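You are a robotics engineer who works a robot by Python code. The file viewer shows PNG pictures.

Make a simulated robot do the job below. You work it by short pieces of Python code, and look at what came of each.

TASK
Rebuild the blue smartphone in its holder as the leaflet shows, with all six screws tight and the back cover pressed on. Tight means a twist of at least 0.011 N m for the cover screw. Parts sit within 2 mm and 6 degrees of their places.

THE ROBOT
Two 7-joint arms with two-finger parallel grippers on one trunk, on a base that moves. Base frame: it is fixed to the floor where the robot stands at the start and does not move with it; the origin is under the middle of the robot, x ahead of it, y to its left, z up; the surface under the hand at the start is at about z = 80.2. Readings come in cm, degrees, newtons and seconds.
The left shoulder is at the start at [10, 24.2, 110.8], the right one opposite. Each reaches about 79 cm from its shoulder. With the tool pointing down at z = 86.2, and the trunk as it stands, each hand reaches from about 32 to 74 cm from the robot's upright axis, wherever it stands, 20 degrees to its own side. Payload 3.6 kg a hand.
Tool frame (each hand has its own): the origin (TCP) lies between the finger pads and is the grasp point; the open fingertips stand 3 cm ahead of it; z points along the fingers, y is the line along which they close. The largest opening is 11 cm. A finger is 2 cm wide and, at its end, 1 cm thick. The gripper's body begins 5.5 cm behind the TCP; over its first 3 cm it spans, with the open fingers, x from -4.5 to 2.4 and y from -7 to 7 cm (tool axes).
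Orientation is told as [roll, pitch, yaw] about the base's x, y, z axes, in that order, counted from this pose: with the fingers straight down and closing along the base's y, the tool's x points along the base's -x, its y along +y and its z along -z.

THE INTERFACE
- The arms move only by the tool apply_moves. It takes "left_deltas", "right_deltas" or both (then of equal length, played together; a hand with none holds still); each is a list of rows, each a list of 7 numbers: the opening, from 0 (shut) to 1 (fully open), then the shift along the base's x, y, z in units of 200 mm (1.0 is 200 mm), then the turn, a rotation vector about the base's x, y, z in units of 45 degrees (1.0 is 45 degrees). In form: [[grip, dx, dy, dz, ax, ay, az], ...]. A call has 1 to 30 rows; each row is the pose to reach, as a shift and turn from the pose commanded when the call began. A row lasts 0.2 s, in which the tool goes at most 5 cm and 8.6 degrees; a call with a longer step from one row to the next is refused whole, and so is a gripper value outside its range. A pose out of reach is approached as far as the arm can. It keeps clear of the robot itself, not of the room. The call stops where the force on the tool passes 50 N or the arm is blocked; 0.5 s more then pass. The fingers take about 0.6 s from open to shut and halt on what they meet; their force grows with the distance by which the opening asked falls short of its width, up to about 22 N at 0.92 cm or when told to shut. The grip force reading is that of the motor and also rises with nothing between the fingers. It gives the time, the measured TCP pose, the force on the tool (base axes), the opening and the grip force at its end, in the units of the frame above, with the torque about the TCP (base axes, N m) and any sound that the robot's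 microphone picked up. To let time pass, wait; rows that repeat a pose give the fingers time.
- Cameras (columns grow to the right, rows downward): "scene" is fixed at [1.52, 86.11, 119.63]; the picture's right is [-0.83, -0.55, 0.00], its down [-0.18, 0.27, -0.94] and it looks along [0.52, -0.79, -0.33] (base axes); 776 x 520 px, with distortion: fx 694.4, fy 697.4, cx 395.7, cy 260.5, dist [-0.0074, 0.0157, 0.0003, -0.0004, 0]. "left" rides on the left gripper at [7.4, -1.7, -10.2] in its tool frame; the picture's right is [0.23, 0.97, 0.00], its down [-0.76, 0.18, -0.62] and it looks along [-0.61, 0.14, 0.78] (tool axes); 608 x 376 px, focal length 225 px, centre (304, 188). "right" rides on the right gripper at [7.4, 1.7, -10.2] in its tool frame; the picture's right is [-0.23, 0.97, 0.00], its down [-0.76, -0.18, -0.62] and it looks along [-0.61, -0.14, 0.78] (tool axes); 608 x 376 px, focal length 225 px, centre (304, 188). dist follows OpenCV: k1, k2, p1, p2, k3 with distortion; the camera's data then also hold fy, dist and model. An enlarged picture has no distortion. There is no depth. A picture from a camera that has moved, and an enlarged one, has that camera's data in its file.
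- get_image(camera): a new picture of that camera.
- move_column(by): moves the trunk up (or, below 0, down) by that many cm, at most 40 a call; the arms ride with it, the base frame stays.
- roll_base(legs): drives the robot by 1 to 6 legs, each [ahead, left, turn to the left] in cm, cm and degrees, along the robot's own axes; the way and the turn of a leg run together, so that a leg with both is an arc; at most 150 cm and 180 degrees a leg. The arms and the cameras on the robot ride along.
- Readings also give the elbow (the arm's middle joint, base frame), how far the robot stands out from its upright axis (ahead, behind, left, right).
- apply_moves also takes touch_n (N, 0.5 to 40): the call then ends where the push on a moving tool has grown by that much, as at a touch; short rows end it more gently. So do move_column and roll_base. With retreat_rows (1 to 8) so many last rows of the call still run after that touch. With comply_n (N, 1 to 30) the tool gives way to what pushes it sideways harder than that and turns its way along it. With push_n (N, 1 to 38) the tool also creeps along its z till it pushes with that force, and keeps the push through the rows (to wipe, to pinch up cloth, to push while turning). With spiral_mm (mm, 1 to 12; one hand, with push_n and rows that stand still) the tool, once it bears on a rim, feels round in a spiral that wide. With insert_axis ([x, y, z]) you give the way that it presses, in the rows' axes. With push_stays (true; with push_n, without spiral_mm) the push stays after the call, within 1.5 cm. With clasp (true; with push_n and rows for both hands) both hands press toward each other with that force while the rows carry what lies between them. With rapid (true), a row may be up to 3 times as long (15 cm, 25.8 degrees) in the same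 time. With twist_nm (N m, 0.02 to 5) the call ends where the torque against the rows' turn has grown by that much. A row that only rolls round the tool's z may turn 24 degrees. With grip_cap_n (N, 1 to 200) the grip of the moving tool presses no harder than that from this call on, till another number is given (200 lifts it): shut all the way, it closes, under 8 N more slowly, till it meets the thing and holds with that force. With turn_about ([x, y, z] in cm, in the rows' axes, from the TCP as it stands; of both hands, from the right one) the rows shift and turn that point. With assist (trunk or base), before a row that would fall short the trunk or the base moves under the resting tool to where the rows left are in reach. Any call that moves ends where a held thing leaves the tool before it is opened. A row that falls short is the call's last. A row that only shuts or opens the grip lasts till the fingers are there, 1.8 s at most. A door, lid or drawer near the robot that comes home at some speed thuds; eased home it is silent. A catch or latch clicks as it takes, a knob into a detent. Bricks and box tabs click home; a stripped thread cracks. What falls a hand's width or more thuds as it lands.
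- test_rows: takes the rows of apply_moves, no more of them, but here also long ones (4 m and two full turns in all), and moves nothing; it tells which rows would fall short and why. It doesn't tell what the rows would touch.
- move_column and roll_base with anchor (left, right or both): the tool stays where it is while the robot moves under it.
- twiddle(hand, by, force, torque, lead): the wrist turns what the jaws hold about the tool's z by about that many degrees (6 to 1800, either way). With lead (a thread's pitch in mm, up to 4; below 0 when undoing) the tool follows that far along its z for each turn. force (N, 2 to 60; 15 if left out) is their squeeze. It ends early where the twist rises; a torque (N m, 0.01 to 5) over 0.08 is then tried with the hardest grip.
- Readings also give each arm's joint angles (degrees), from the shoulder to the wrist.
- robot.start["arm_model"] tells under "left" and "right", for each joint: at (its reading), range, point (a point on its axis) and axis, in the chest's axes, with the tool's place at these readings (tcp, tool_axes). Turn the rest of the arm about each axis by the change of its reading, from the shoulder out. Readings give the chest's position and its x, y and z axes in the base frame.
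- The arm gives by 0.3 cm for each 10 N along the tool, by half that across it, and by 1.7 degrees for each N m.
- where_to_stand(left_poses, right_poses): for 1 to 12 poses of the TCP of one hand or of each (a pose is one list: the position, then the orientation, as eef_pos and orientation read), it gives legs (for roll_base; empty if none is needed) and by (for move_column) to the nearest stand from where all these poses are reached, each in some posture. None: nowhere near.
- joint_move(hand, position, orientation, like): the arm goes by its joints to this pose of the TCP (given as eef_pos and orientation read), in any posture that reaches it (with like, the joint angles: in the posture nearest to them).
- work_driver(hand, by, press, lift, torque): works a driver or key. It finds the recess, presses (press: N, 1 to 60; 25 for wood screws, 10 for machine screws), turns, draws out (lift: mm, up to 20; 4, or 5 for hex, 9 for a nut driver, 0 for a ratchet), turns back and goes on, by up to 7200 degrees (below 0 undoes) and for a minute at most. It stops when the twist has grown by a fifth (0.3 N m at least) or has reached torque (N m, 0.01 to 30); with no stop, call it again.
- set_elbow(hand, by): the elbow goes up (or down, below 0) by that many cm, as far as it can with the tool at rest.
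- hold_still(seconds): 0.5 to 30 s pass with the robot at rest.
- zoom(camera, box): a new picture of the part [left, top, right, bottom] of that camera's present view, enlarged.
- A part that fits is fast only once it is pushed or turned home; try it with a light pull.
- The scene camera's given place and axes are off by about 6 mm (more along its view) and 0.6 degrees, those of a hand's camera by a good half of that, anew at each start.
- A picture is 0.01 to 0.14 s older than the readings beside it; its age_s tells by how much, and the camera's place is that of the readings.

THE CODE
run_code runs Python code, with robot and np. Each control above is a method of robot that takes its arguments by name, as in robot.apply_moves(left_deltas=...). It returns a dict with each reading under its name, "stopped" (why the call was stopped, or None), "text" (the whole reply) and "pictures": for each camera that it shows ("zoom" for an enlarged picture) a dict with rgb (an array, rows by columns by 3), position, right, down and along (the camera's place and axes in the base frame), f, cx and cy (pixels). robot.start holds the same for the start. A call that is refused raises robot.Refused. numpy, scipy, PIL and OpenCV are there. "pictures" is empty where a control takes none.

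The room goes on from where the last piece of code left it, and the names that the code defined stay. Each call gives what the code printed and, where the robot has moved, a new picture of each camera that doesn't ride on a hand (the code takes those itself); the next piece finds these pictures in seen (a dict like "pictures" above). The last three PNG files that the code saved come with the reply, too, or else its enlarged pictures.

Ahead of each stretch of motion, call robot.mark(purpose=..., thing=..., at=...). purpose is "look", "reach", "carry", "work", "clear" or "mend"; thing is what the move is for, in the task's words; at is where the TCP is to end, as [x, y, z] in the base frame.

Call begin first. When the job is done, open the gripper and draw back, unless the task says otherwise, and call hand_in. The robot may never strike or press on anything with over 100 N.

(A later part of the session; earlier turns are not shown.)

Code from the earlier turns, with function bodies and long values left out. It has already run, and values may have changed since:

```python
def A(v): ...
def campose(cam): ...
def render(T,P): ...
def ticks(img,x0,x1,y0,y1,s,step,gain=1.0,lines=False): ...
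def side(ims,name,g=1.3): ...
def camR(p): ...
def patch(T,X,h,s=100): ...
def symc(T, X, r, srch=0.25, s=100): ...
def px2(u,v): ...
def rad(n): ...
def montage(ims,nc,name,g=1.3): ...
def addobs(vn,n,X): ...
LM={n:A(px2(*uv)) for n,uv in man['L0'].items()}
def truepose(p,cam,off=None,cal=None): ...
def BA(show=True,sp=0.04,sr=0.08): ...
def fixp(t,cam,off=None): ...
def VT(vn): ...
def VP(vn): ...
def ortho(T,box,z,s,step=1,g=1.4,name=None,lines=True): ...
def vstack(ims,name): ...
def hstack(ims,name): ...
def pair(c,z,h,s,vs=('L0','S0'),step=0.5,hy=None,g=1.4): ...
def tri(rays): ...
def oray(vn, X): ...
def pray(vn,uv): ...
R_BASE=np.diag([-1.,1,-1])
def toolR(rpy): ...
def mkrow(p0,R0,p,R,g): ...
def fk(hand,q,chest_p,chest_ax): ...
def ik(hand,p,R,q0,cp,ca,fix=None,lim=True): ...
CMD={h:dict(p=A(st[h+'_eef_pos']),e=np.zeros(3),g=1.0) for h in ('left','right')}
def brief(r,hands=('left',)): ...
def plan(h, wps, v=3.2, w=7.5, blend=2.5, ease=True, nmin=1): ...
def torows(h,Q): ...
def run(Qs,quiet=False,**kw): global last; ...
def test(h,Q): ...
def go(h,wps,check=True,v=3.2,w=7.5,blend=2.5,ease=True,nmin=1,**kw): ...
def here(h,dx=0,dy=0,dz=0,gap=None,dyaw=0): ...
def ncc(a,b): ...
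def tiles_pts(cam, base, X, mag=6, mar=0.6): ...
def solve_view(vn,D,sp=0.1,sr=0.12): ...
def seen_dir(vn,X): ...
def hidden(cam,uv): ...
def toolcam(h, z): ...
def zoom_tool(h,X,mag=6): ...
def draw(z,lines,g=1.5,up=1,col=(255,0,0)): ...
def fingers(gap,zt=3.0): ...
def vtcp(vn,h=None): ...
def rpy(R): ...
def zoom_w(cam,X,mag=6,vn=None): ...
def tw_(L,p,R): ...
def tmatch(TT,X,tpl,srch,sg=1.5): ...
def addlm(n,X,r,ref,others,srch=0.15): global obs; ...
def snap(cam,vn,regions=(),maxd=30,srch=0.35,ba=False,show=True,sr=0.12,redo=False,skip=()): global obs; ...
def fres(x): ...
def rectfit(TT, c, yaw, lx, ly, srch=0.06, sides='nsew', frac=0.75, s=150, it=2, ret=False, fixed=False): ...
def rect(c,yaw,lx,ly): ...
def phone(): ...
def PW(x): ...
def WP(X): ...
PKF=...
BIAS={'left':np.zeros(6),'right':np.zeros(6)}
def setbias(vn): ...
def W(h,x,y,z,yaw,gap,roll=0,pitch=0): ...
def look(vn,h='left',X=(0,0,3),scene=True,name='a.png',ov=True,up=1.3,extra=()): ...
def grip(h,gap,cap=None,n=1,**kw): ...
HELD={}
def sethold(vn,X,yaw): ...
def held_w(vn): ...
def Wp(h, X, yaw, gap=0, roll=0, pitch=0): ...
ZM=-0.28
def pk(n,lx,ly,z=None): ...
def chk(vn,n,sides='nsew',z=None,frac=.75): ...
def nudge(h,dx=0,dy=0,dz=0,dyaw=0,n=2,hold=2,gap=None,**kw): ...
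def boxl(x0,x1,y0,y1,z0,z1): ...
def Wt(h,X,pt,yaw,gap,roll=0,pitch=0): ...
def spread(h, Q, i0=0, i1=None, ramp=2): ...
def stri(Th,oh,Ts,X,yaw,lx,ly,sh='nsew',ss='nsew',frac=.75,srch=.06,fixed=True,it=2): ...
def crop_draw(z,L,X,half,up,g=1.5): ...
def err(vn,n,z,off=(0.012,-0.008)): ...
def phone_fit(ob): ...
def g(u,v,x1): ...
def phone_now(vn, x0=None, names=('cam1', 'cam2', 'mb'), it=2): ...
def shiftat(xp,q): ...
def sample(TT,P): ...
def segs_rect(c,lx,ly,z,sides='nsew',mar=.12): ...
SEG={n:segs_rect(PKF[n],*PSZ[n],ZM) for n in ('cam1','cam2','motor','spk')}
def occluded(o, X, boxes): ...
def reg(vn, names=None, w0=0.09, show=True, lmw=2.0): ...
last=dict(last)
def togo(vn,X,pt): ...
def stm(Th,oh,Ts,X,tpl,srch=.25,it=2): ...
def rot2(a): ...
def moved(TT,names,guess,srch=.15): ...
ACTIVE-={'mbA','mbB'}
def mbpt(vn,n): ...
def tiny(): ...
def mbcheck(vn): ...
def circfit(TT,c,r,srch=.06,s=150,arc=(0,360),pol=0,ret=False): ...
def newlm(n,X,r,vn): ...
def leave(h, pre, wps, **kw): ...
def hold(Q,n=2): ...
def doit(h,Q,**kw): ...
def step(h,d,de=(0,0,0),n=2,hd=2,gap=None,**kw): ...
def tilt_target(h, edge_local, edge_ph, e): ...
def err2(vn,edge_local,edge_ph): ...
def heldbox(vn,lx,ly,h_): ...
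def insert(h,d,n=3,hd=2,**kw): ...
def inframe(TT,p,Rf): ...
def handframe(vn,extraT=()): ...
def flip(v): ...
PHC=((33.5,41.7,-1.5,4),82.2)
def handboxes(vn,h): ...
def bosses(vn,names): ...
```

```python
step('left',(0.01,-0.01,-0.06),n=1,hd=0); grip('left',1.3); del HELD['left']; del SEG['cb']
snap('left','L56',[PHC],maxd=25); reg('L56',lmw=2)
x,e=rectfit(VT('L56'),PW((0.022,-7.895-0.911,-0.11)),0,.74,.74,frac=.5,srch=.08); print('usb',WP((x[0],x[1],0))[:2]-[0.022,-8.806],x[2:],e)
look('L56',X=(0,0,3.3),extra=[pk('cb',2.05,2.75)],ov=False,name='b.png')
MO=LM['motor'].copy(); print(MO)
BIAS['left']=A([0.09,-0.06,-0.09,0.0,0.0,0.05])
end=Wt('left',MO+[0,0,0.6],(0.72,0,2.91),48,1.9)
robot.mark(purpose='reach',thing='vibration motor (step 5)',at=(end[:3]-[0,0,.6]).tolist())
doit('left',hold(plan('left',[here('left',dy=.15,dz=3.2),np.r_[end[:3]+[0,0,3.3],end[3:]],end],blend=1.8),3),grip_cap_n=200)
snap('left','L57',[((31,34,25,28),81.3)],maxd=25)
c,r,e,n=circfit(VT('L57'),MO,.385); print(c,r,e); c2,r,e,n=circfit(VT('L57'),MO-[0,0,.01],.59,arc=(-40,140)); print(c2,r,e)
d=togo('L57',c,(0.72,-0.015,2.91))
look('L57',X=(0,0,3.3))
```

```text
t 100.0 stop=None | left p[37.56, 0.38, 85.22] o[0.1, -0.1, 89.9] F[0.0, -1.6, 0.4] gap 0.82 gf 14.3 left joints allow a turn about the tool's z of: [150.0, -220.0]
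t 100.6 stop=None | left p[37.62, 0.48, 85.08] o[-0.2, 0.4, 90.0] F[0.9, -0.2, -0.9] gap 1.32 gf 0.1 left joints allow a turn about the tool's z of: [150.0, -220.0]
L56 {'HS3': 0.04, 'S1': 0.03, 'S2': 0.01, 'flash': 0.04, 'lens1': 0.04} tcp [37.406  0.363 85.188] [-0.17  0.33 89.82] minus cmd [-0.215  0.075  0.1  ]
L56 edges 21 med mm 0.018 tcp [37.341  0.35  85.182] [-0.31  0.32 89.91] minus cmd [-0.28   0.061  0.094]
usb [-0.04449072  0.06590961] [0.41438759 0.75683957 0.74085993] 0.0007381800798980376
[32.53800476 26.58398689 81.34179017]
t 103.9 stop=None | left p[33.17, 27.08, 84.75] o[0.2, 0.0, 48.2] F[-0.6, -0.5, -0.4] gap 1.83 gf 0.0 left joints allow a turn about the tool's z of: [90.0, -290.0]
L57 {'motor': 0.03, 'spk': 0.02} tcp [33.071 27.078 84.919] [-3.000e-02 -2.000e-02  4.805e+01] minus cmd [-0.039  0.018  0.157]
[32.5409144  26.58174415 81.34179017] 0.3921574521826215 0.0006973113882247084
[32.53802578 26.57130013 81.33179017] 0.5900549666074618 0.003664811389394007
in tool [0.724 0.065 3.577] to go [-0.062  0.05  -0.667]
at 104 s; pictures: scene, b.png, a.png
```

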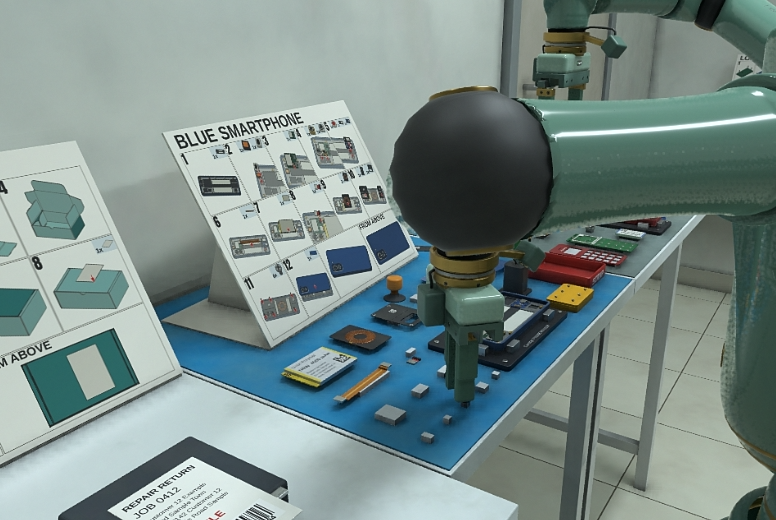

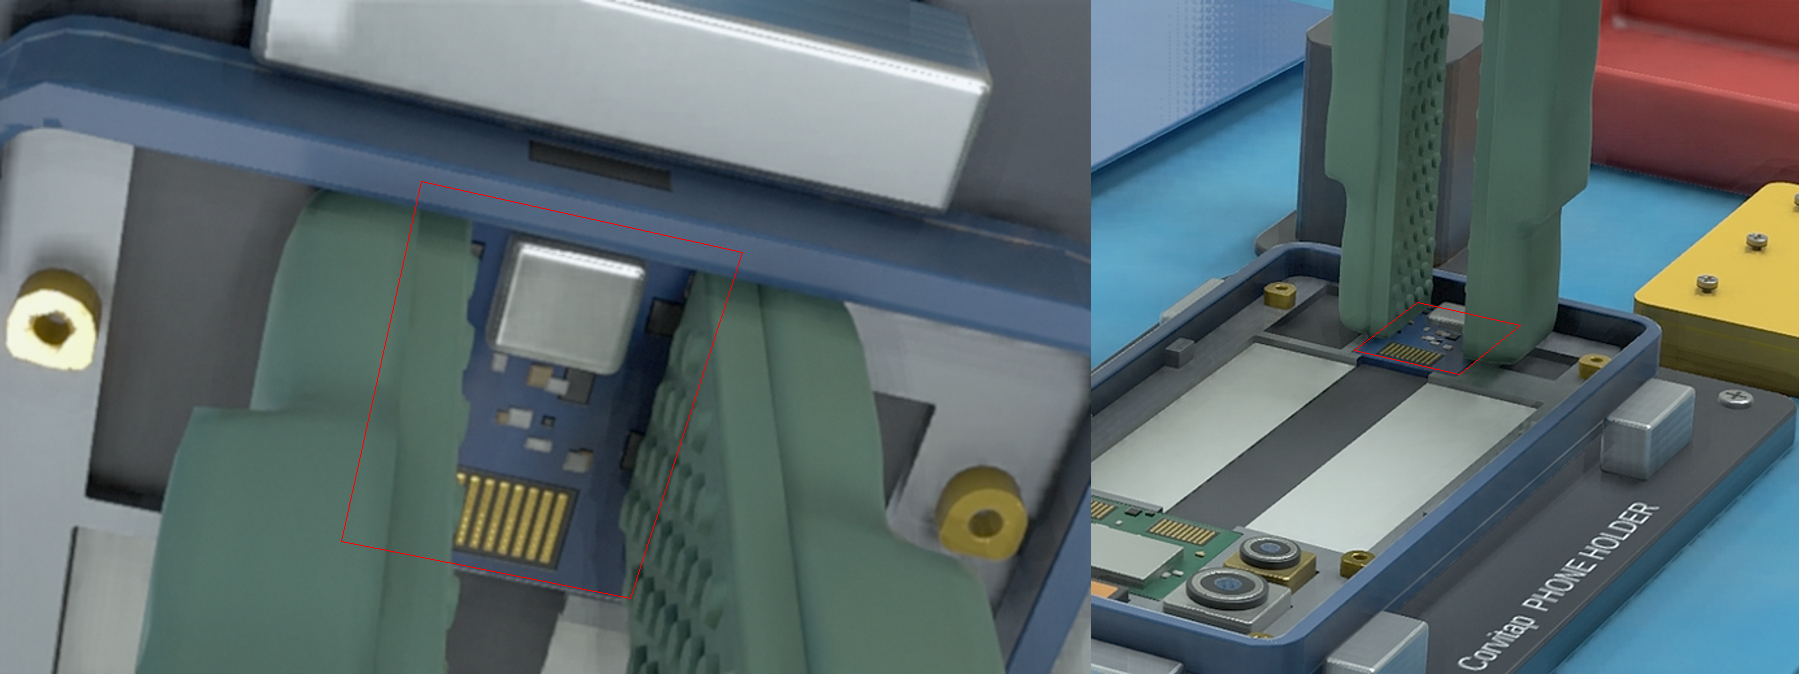

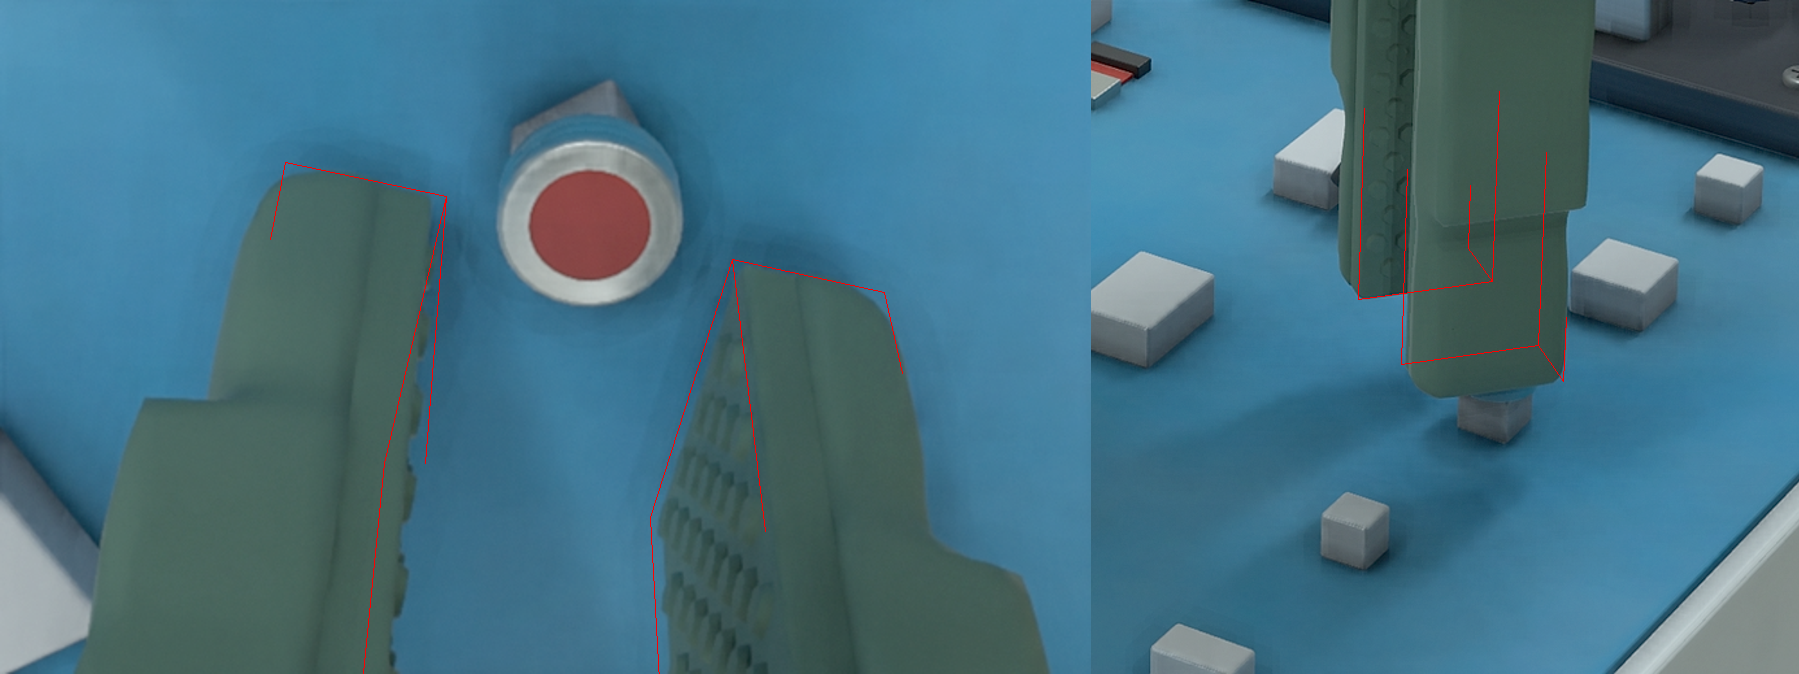

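```python
step('left',d+[0.01,-0.01,0.0],n=3,hd=3)
snap('left','L58',[((31,34,25,28),81.3)],maxd=25)
c,r,e,n=circfit(VT('L58'),MO,.392); print(c,r,e)
d=togo('L58',c,(0.72,-0.015,2.89))
look('L58',X=(0,0,3.0))
```

```text
t 105.2 stop=None | left p[33.01, 27.05, 84.17] o[0.2, 0.0, 48.2] F[1.0, 0.8, 0.3] gap 1.83 gf 0.0 left joints allow a turn about the tool's z of: [90.0, -290.0]
L58 {'motor': 0.01, 'spk': 0.02} tcp [32.991 27.109 84.246] [-4.000e-02  1.000e-02  4.805e+01] minus cmd [-0.066  0.01   0.152]
[32.5385575  26.58463935 81.34179017] 0.3926672472532585 0.0006704271952056584
in tool [ 0.692 -0.011  2.905] to go [ 0.016  0.023 -0.015]
at 105 s; pictures: scene, a.png
```

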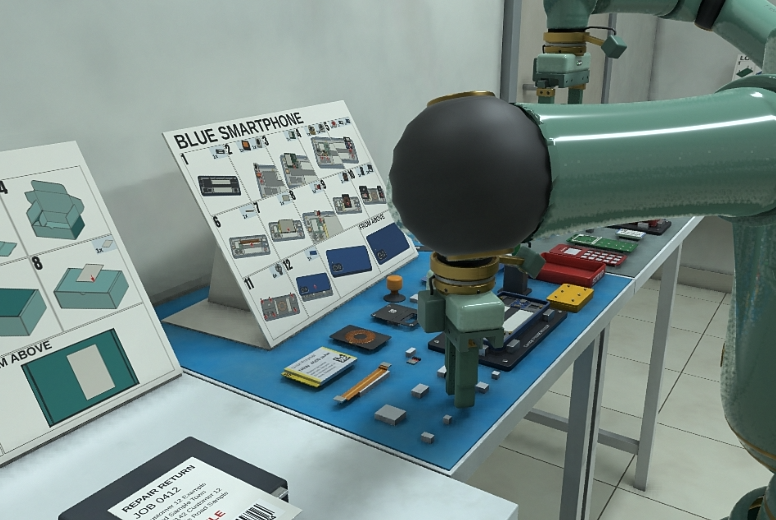

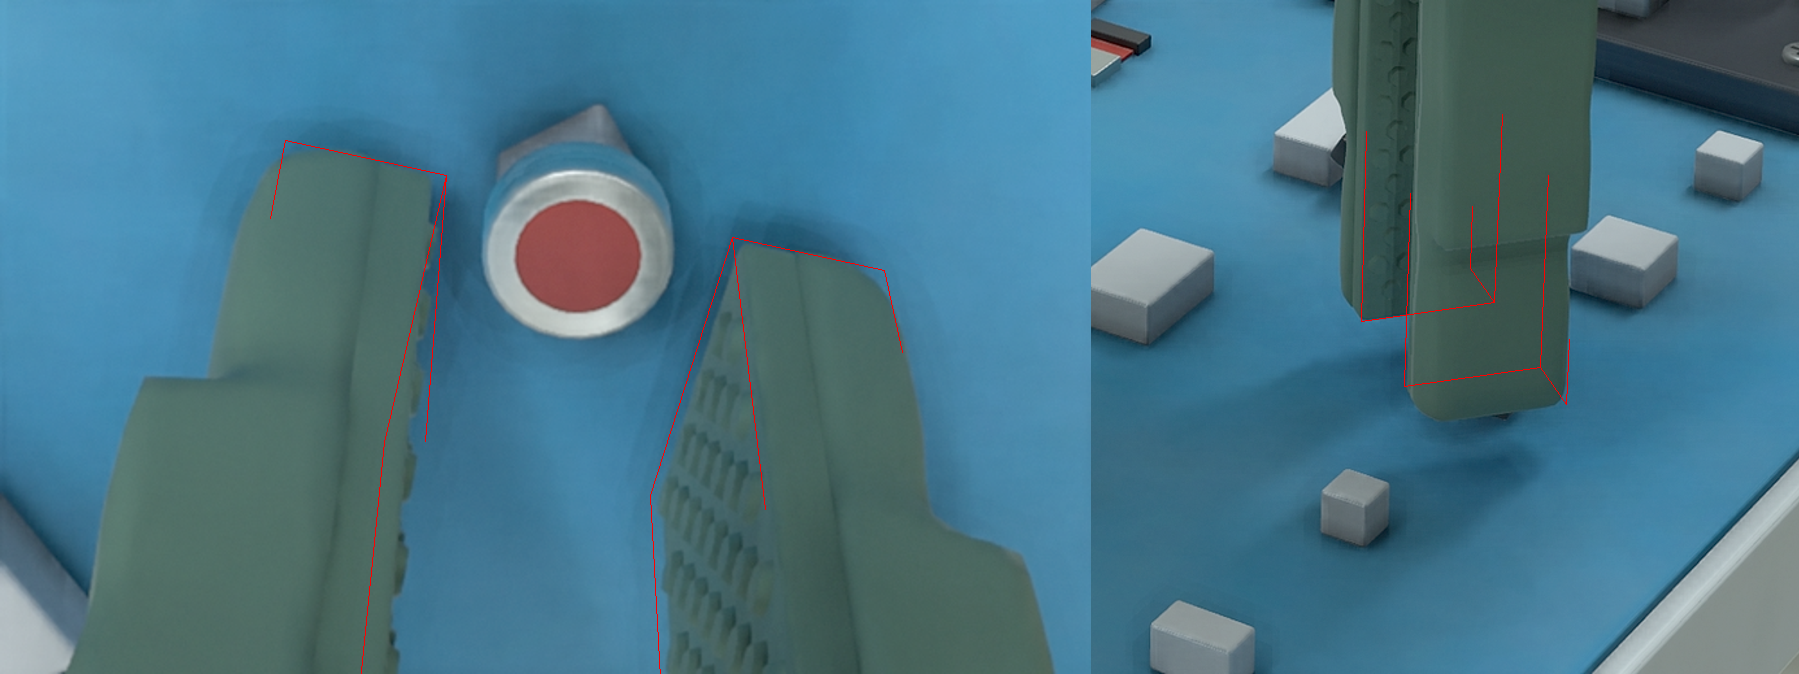

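```python
grip('left',0,4); ACTIVE.discard('motor')
snap('left','L59',[((31,34,25,28),81.3)],maxd=25)
p,R=vtcp('L59'); Th=inframe(VT('L59'),p,R@R_BASE); c,r,e,n=circfit(Th,(-0.69,-0.01,-2.9),.392,srch=.1); print(c,r,e)
HELD['left']=dict(pt=flip(c),dyaw=-48.2,box=(A([-.62,-.62,-.05]),A([.62,.62,.42])))
look('L59',X=(0,0,3.0),scene=False,ov=False)
BIAS['left']=A([0.22,-0.04,-0.1,0.0,0.0,0.05])
tgt=PW((*PKF['motor'],-0.07)); end=Wp('left',tgt+[0.03,0,0.85],phone()[2])
robot.mark(purpose='carry',thing='vibration motor (step 5)',at=(end[:3]-[0,0,.85]).tolist())
doit('left',hold(plan('left',[here('left',dz=3.8),np.r_[end[:3]+[0,0,1.8],end[3:]],end],blend=1.6),3))
snap('left','L60',[PHC],maxd=25); reg('L60',lmw=3); d=err('L60','motor',-0.07,off=(0,0)); bosses('L60',['B6'])
def circ(c,r): t=np.linspace(0,2*np.pi,40); return A(c)+r*np.stack([np.cos(t),np.sin(t),0*t],1)
X,yw=held_w('L60'); look('L60',X=(0.3,0,3.3),extra=[circ(X,.392),circ(X-[0,0,.4],.59),pk('motor',1.25,1.25)],ov=False,name='b.png')
```

```text
t 106.2 stop=None | left p[33.01, 27.09, 84.13] o[0.0, 0.1, 48.2] F[-0.7, 0.4, 0.4] gap 1.12 gf 8.4 left joints allow a turn about the tool's z of: [90.0, -290.0]
L59 {'spk': 0.01} tcp [33.008 27.136 84.208] [2.000e-02 8.000e-02 4.802e+01] minus cmd [-0.05   0.037  0.113]
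[-0.7217379  -0.00404164 -2.9       ] 0.39433358966970794 0.0007836093498025942
t 109.5 stop=None | left p[36.19, 1.14, 86.0] o[0.1, 0.1, 48.2] F[-0.7, 0.2, -0.1] gap 1.12 gf 8.8 left joints allow a turn about the tool's z of: [110.0, -260.0]
L60 {'HS3': 0.05, 'S1': 0.03, 'lens1': 0.03, 'lens2': 0.03} tcp [36.052  1.253 86.039] [ 0.08  0.06 48.  ] minus cmd [-0.143  0.118  0.053]
L60 edges 43 med mm 0.014 tcp [35.996  1.186 86.025] [-2.000e-02 -1.000e-02  4.816e+01] minus cmd [-0.199  0.052  0.039]
to go [-0.053 -0.01  -0.789] yaw -0.17
B6 hole [0.001 0.015] 0.128 0.0043 outer [0.    0.041] 0.285 0.005
at 110 s; pictures: scene, a.png, b.png
```

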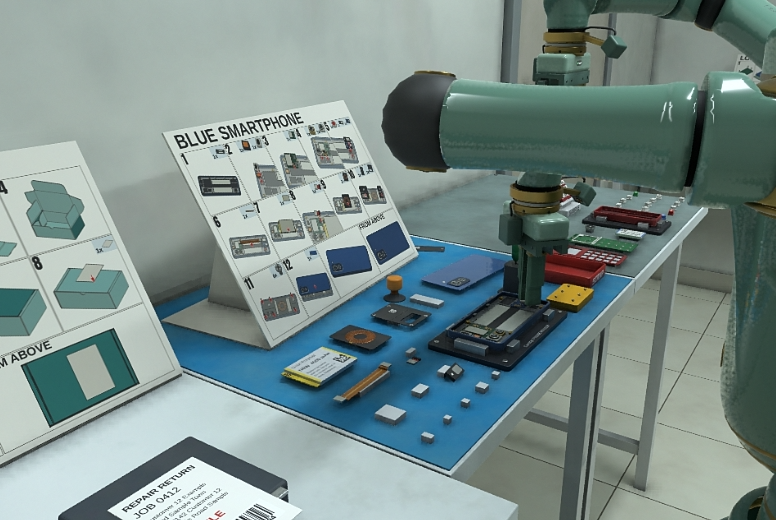

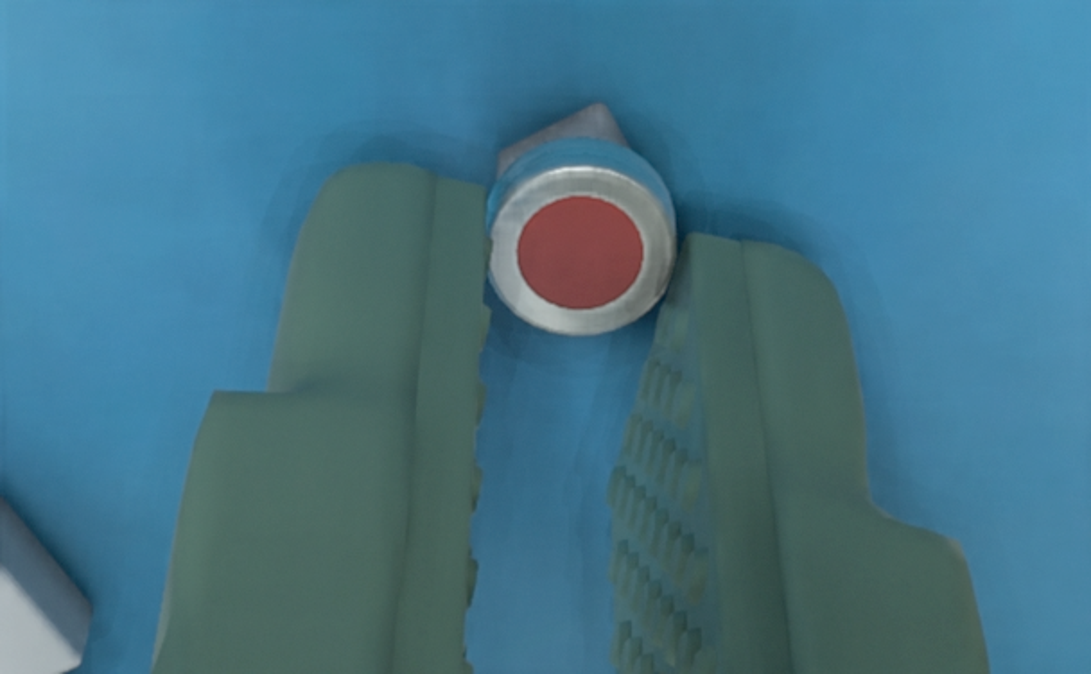

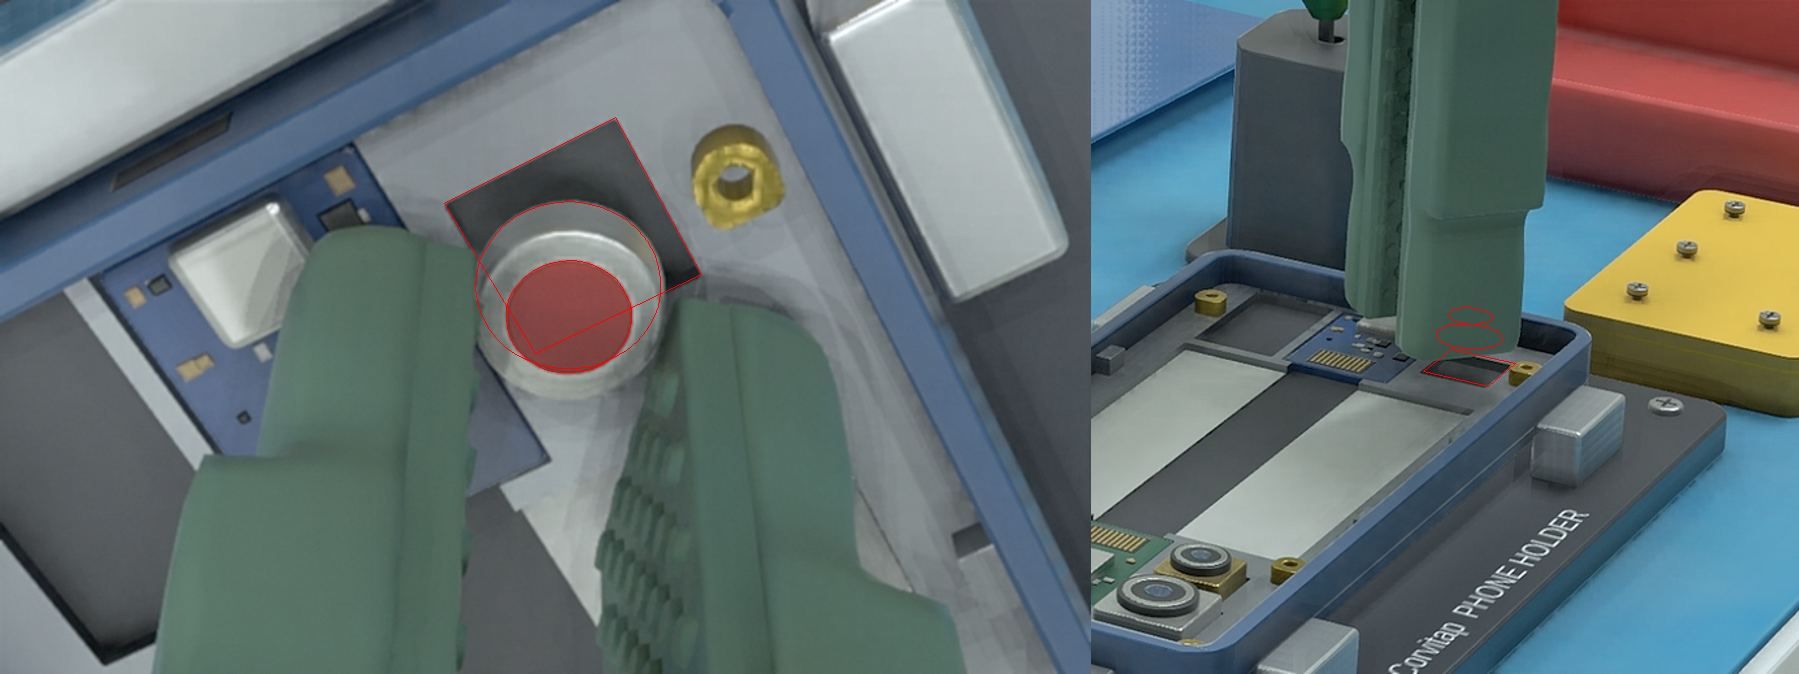

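```python
import inspect
look('L60',X=(0.7,0,3.3),extra=heldbox('L60',1.2,1.2,.4)[:0]+[pk('motor',1.25,1.25)])
```

```text
at 110 s; pictures: a.png
```

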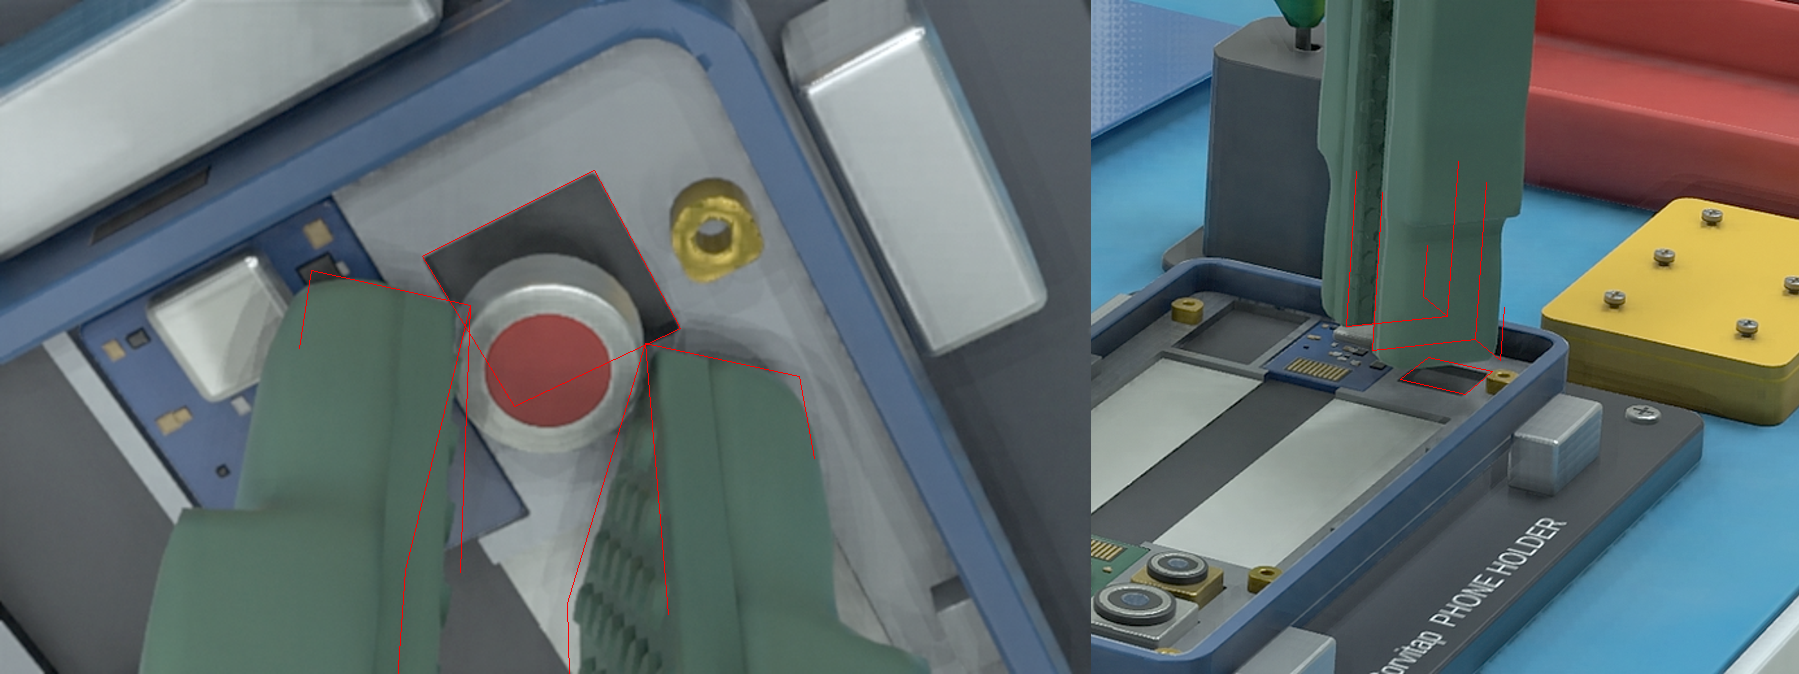

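```python
robot.mark(purpose='carry',thing='vibration motor',at=(CMD['left']['p']+[-.05,-.01,-.72]).tolist())
step('left',(-0.053,-0.01,-0.52),n=2,hd=2)
snap('left','L61',[(PHC,82.1)] if False else [((33.5,41.5,-1.5,3),82.1)]); reg('L61')
d=err('L61','motor',-0.07,off=(0,0))
look('L61',X=(0.7,0,3.3),extra=[pk('motor',1.25,1.25)])
```

```text
t 110.4 stop=None | left p[36.16, 1.21, 85.34] o[0.2, 0.1, 48.2] F[0.0, 0.5, 0.9] gap 1.12 gf 8.7 left joints allow a turn about the tool's z of: [110.0, -260.0]
L61 {'HS3': 0.05, 'S1': 0.04, 'flash': 0.02, 'lens1': 0.01, 'lens2': 0.02} tcp [36.062  1.185 85.564] [ 1.0e-01 -2.0e-02  4.8e+01] minus cmd [-0.08   0.06   0.098]
L61 edges 34 med mm 0.014 tcp [36.013  1.151 85.535] [-3.000e-02 -8.000e-02  4.814e+01] minus cmd [-0.129  0.026  0.069]
to go [-0.073  0.023 -0.298] yaw -0.15
at 110 s; pictures: scene, a.png
```

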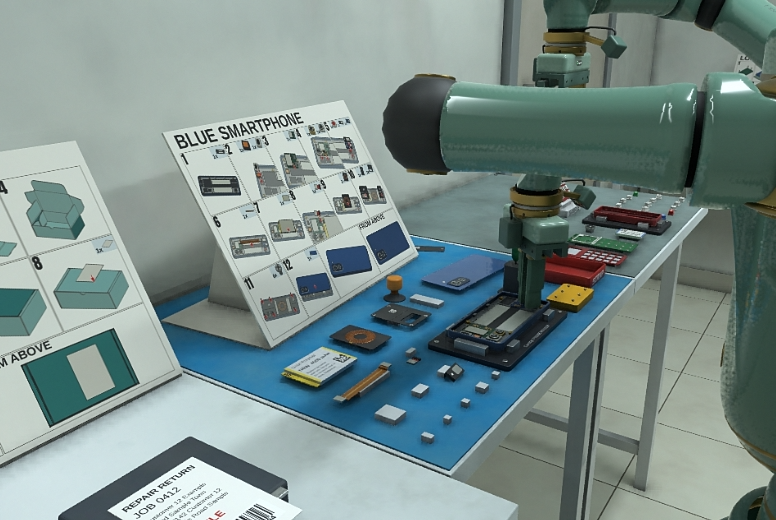

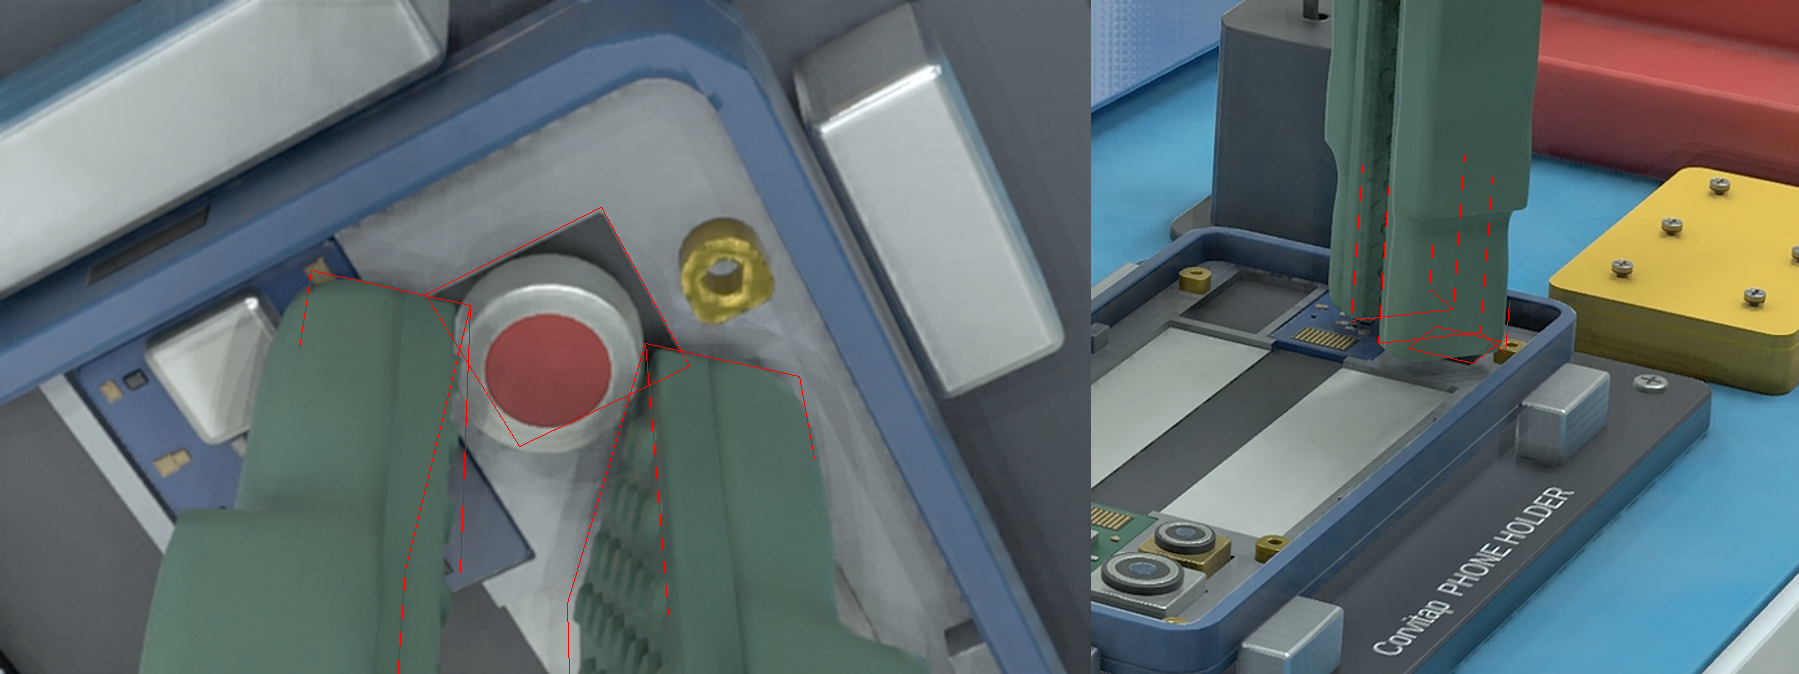

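```python
print(SEG['motor'])
TT=VT('L61'); c=PW((*PKF['motor'],ZM))
x,e,img=rectfit(TT,c,phone()[2],1.25,1.25,sides='se',fixed=True,ret=True,frac=.6); print(x[:2]-c[:2],x[2:],e)
X,_=held_w('L61'); print(circfit(TT,X,.39), X)
p,R=vtcp('L61')
Xc=X+[0,0,-.4]
print(circfit(TT,Xc,.59,arc=(170,290)), Xc)
z=zoom_w('left',X,vn='L61')
hstack([crop_draw(z,[pk('motor',1.25,1.25),circ(X,.39),circ(Xc,.59)],X,(100,100),4)],'a.png')
```

```text
[(array([-1.325, -8.45 , -0.28 ]), array([-1.325, -7.44 , -0.28 ]), array([1., 0., 0.])), (array([-2.575, -8.45 , -0.28 ]), array([-2.575, -7.44 , -0.28 ]), array([-1.,  0.,  0.])), (array([-2.455, -7.32 , -0.28 ]), array([-1.445, -7.32 , -0.28 ]), array([0., 1., 0.])), (array([-2.455, -8.57 , -0.28 ]), array([-1.445, -8.57 , -0.28 ]), array([ 0., -1.,  0.]))]
[0.00875134 0.02414676] [-0.38524916  1.25        1.25      ] 0.001125352204900898
(array([35.54021243,  0.61467662, 82.63393684]), np.float64(0.3948871910031638), 0.0007229638040001096, 60) [35.53768471  0.61262649 82.63393684]
(array([35.5294619 ,  0.60302391, 82.23393684]), np.float64(0.5900063175320455), 0.0008609207723151435, 17) [35.53768471  0.61262649 82.23393684]
at 110 s; pictures: a.png
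```

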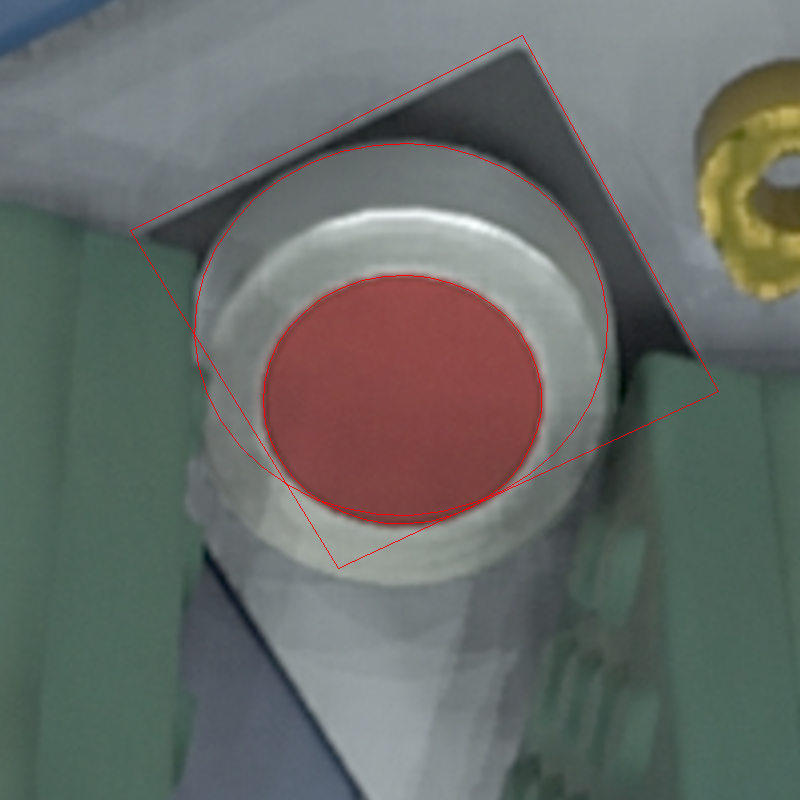

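```python
insert('left',(-0.055,0.04,-0.21),n=3,hd=3)
snap('left','L62',[((33.5,41.5,-1.5,3),82.1)]); reg('L62')
d=err('L62','motor',-0.07,off=(0,0))
X,_=held_w('L62'); print(circfit(VT('L62'),X,.39), X)
z=zoom_w('left',X,vn='L62')
hstack([crop_draw(z,[pk('motor',1.25,1.25),circ(X,.39)],X,(150,100),4)],'a.png')
```

```text
t 111.9 stop=None | left p[36.09, 1.24, 85.28] o[0.1, 0.1, 48.2] F[1.4, 0.0, 1.2] gap 1.12 gf 9.3 left joints allow a turn about the tool's z of: [110.0, -260.0]
mean [0.68, -0.17, 1.23]
L62 {'HS3': 0.05, 'S1': 0.04, 'flash': 0.01, 'lens1': 0.03, 'lens2': 0.05} tcp [35.963  1.204 85.412] [-2.000e-02  6.000e-02  4.803e+01] minus cmd [-0.124  0.04   0.155]
L62 edges 33 med mm 0.014 tcp [35.918  1.179 85.386] [-0.15 -0.   48.13] minus cmd [-0.168  0.015  0.13 ]
to go [ 0.019  0.001 -0.15 ] yaw -0.15
(array([35.44819896,  0.63663478, 82.48566738]), np.float64(0.3948242349687342), 0.0006017191823597945, 60) [35.44541636  0.63420495 82.48566738]
at 112 s; pictures: scene, a.png
```

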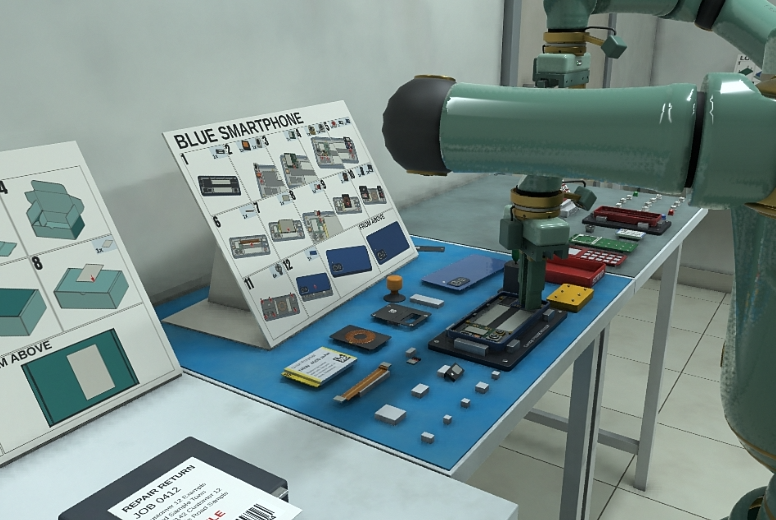

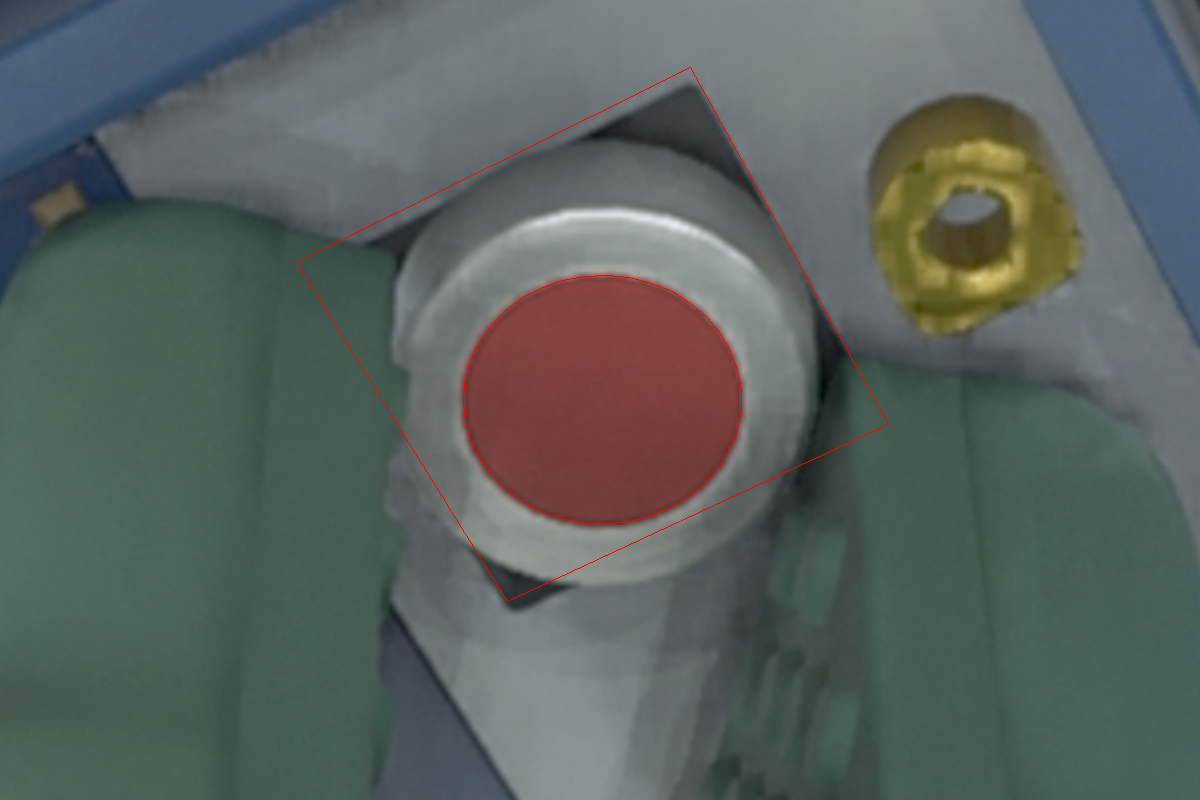

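```python
insert('left',(0.015,0.035,-0.06),n=2,hd=3)
snap('left','L63',[((33.5,41.5,-1.5,3),82.1)]); reg('L63')
d=err('L63','motor',-0.07,off=(0,0))
X,_=held_w('L63'); print(circfit(VT('L63'),X,.39), X)
z=zoom_w('left',X,vn='L63')
hstack([crop_draw(z,[],X,(150,100),4)],'a.png')
```

```text
t 113.2 stop=None | left p[36.12, 1.24, 85.28] o[0.1, 0.1, 48.1] F[0.0, -0.3, 0.5] gap 1.12 gf 8.5 left joints allow a turn about the tool's z of: [110.0, -260.0]
mean [-0.29, 0.38, 1.71]
L63 {'HS3': 0.05, 'S1': 0.04, 'flash': 0.01, 'lens1': 0.03, 'lens2': 0.04} tcp [35.994  1.199 85.409] [ 0.05  0.09 48.01] minus cmd [-0.108 -0.     0.212]
L63 edges 32 med mm 0.011 tcp [35.947  1.182 85.391] [-0.07  0.06 48.09] minus cmd [-0.155 -0.017  0.195]
to go [-0.004 -0.002 -0.156] yaw -0.11
(array([35.47113008,  0.64019739, 82.49191783]), np.float64(0.39478003350850854), 0.0005653500800835709, 60) [35.46842537  0.63779956 82.49191783]
at 113 s; pictures: scene, a.png
```

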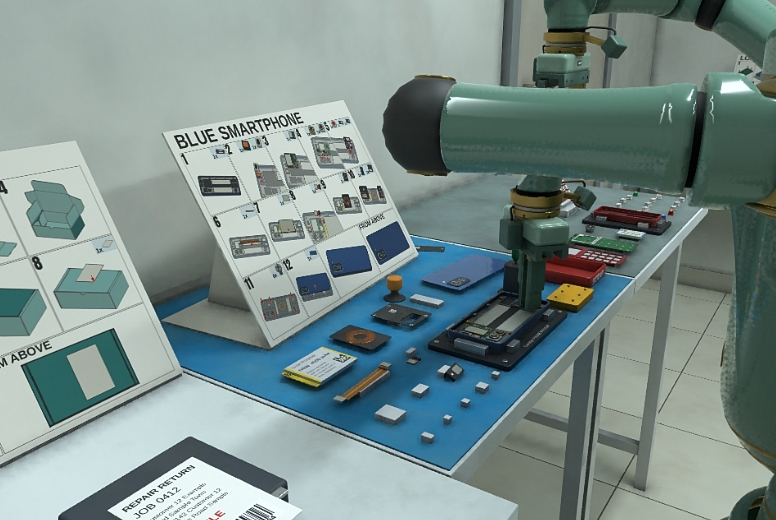

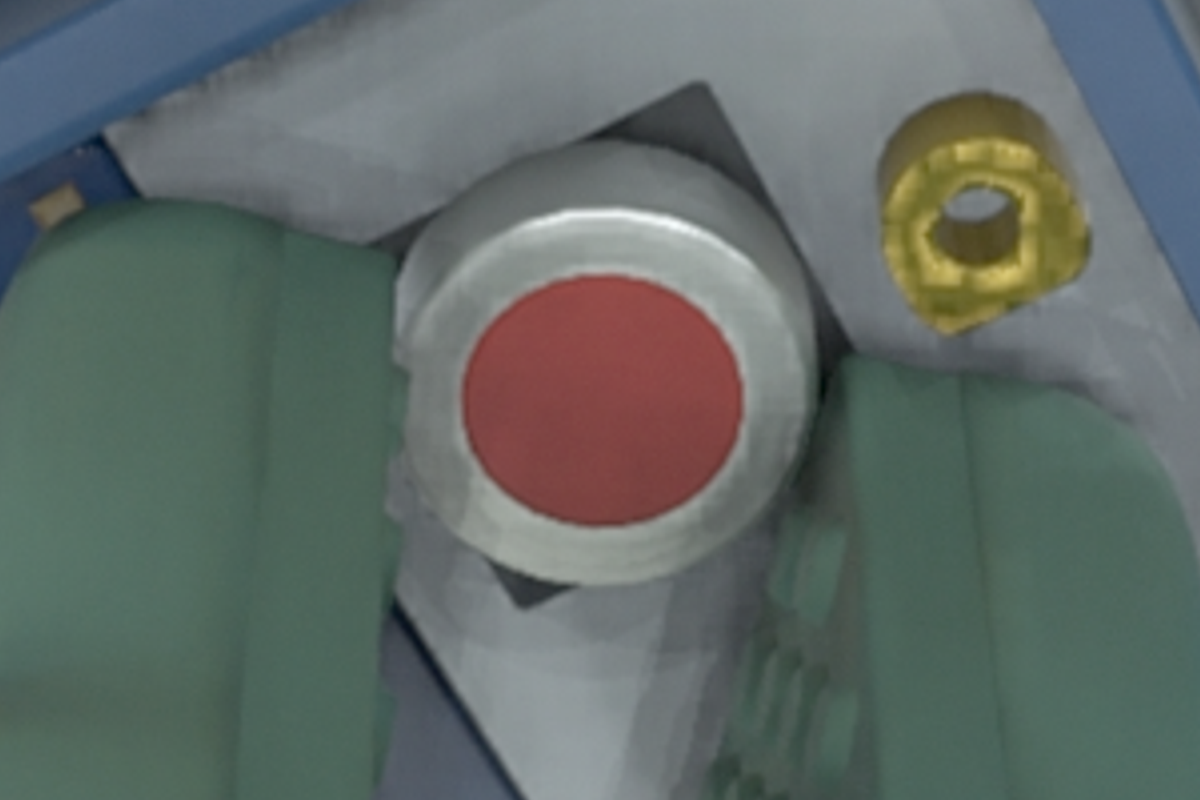

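```python
step('left',(0.0,0.06,0.01),n=2,hd=3); print(last.get('left_mean force'))
snap('left','L64',[((33.5,41.5,-1.5,3),82.1)]); reg('L64')
d=err('L64','motor',-0.07,off=(0,0))
X,_=held_w('L64'); print(circfit(VT('L64'),X,.39), X)
z=zoom_w('left',X,vn='L64')
hstack([crop_draw(z,[],X,(150,100),4)],'a.png')
```

```text
t 114.3 stop=None | left p[36.12, 1.26, 85.26] o[0.0, 0.1, 48.1] F[0.7, -0.3, 3.0] gap 1.12 gf 9.0 left joints allow a turn about the tool's z of: [110.0, -260.0]
[0.07, -0.57, 3.02]
L64 {'HS3': 0.05, 'S1': 0.04, 'flash': 0.01, 'lens1': 0.03, 'lens2': 0.05} tcp [35.994  1.223 85.387] [-0.11  0.1  47.98] minus cmd [-0.108 -0.036  0.181]
L64 edges 33 med mm 0.012 tcp [35.95   1.199 85.361] [-2.400e-01  4.000e-02  4.809e+01] minus cmd [-0.152 -0.061  0.155]
to go [-0.013 -0.014 -0.126] yaw -0.1
(array([35.48061861,  0.65152022, 82.46198983]), np.float64(0.39471029955053843), 0.0005609248717164395, 60) [35.47794036  0.64927572 82.46198983]
at 114 s; pictures: scene, a.png
```

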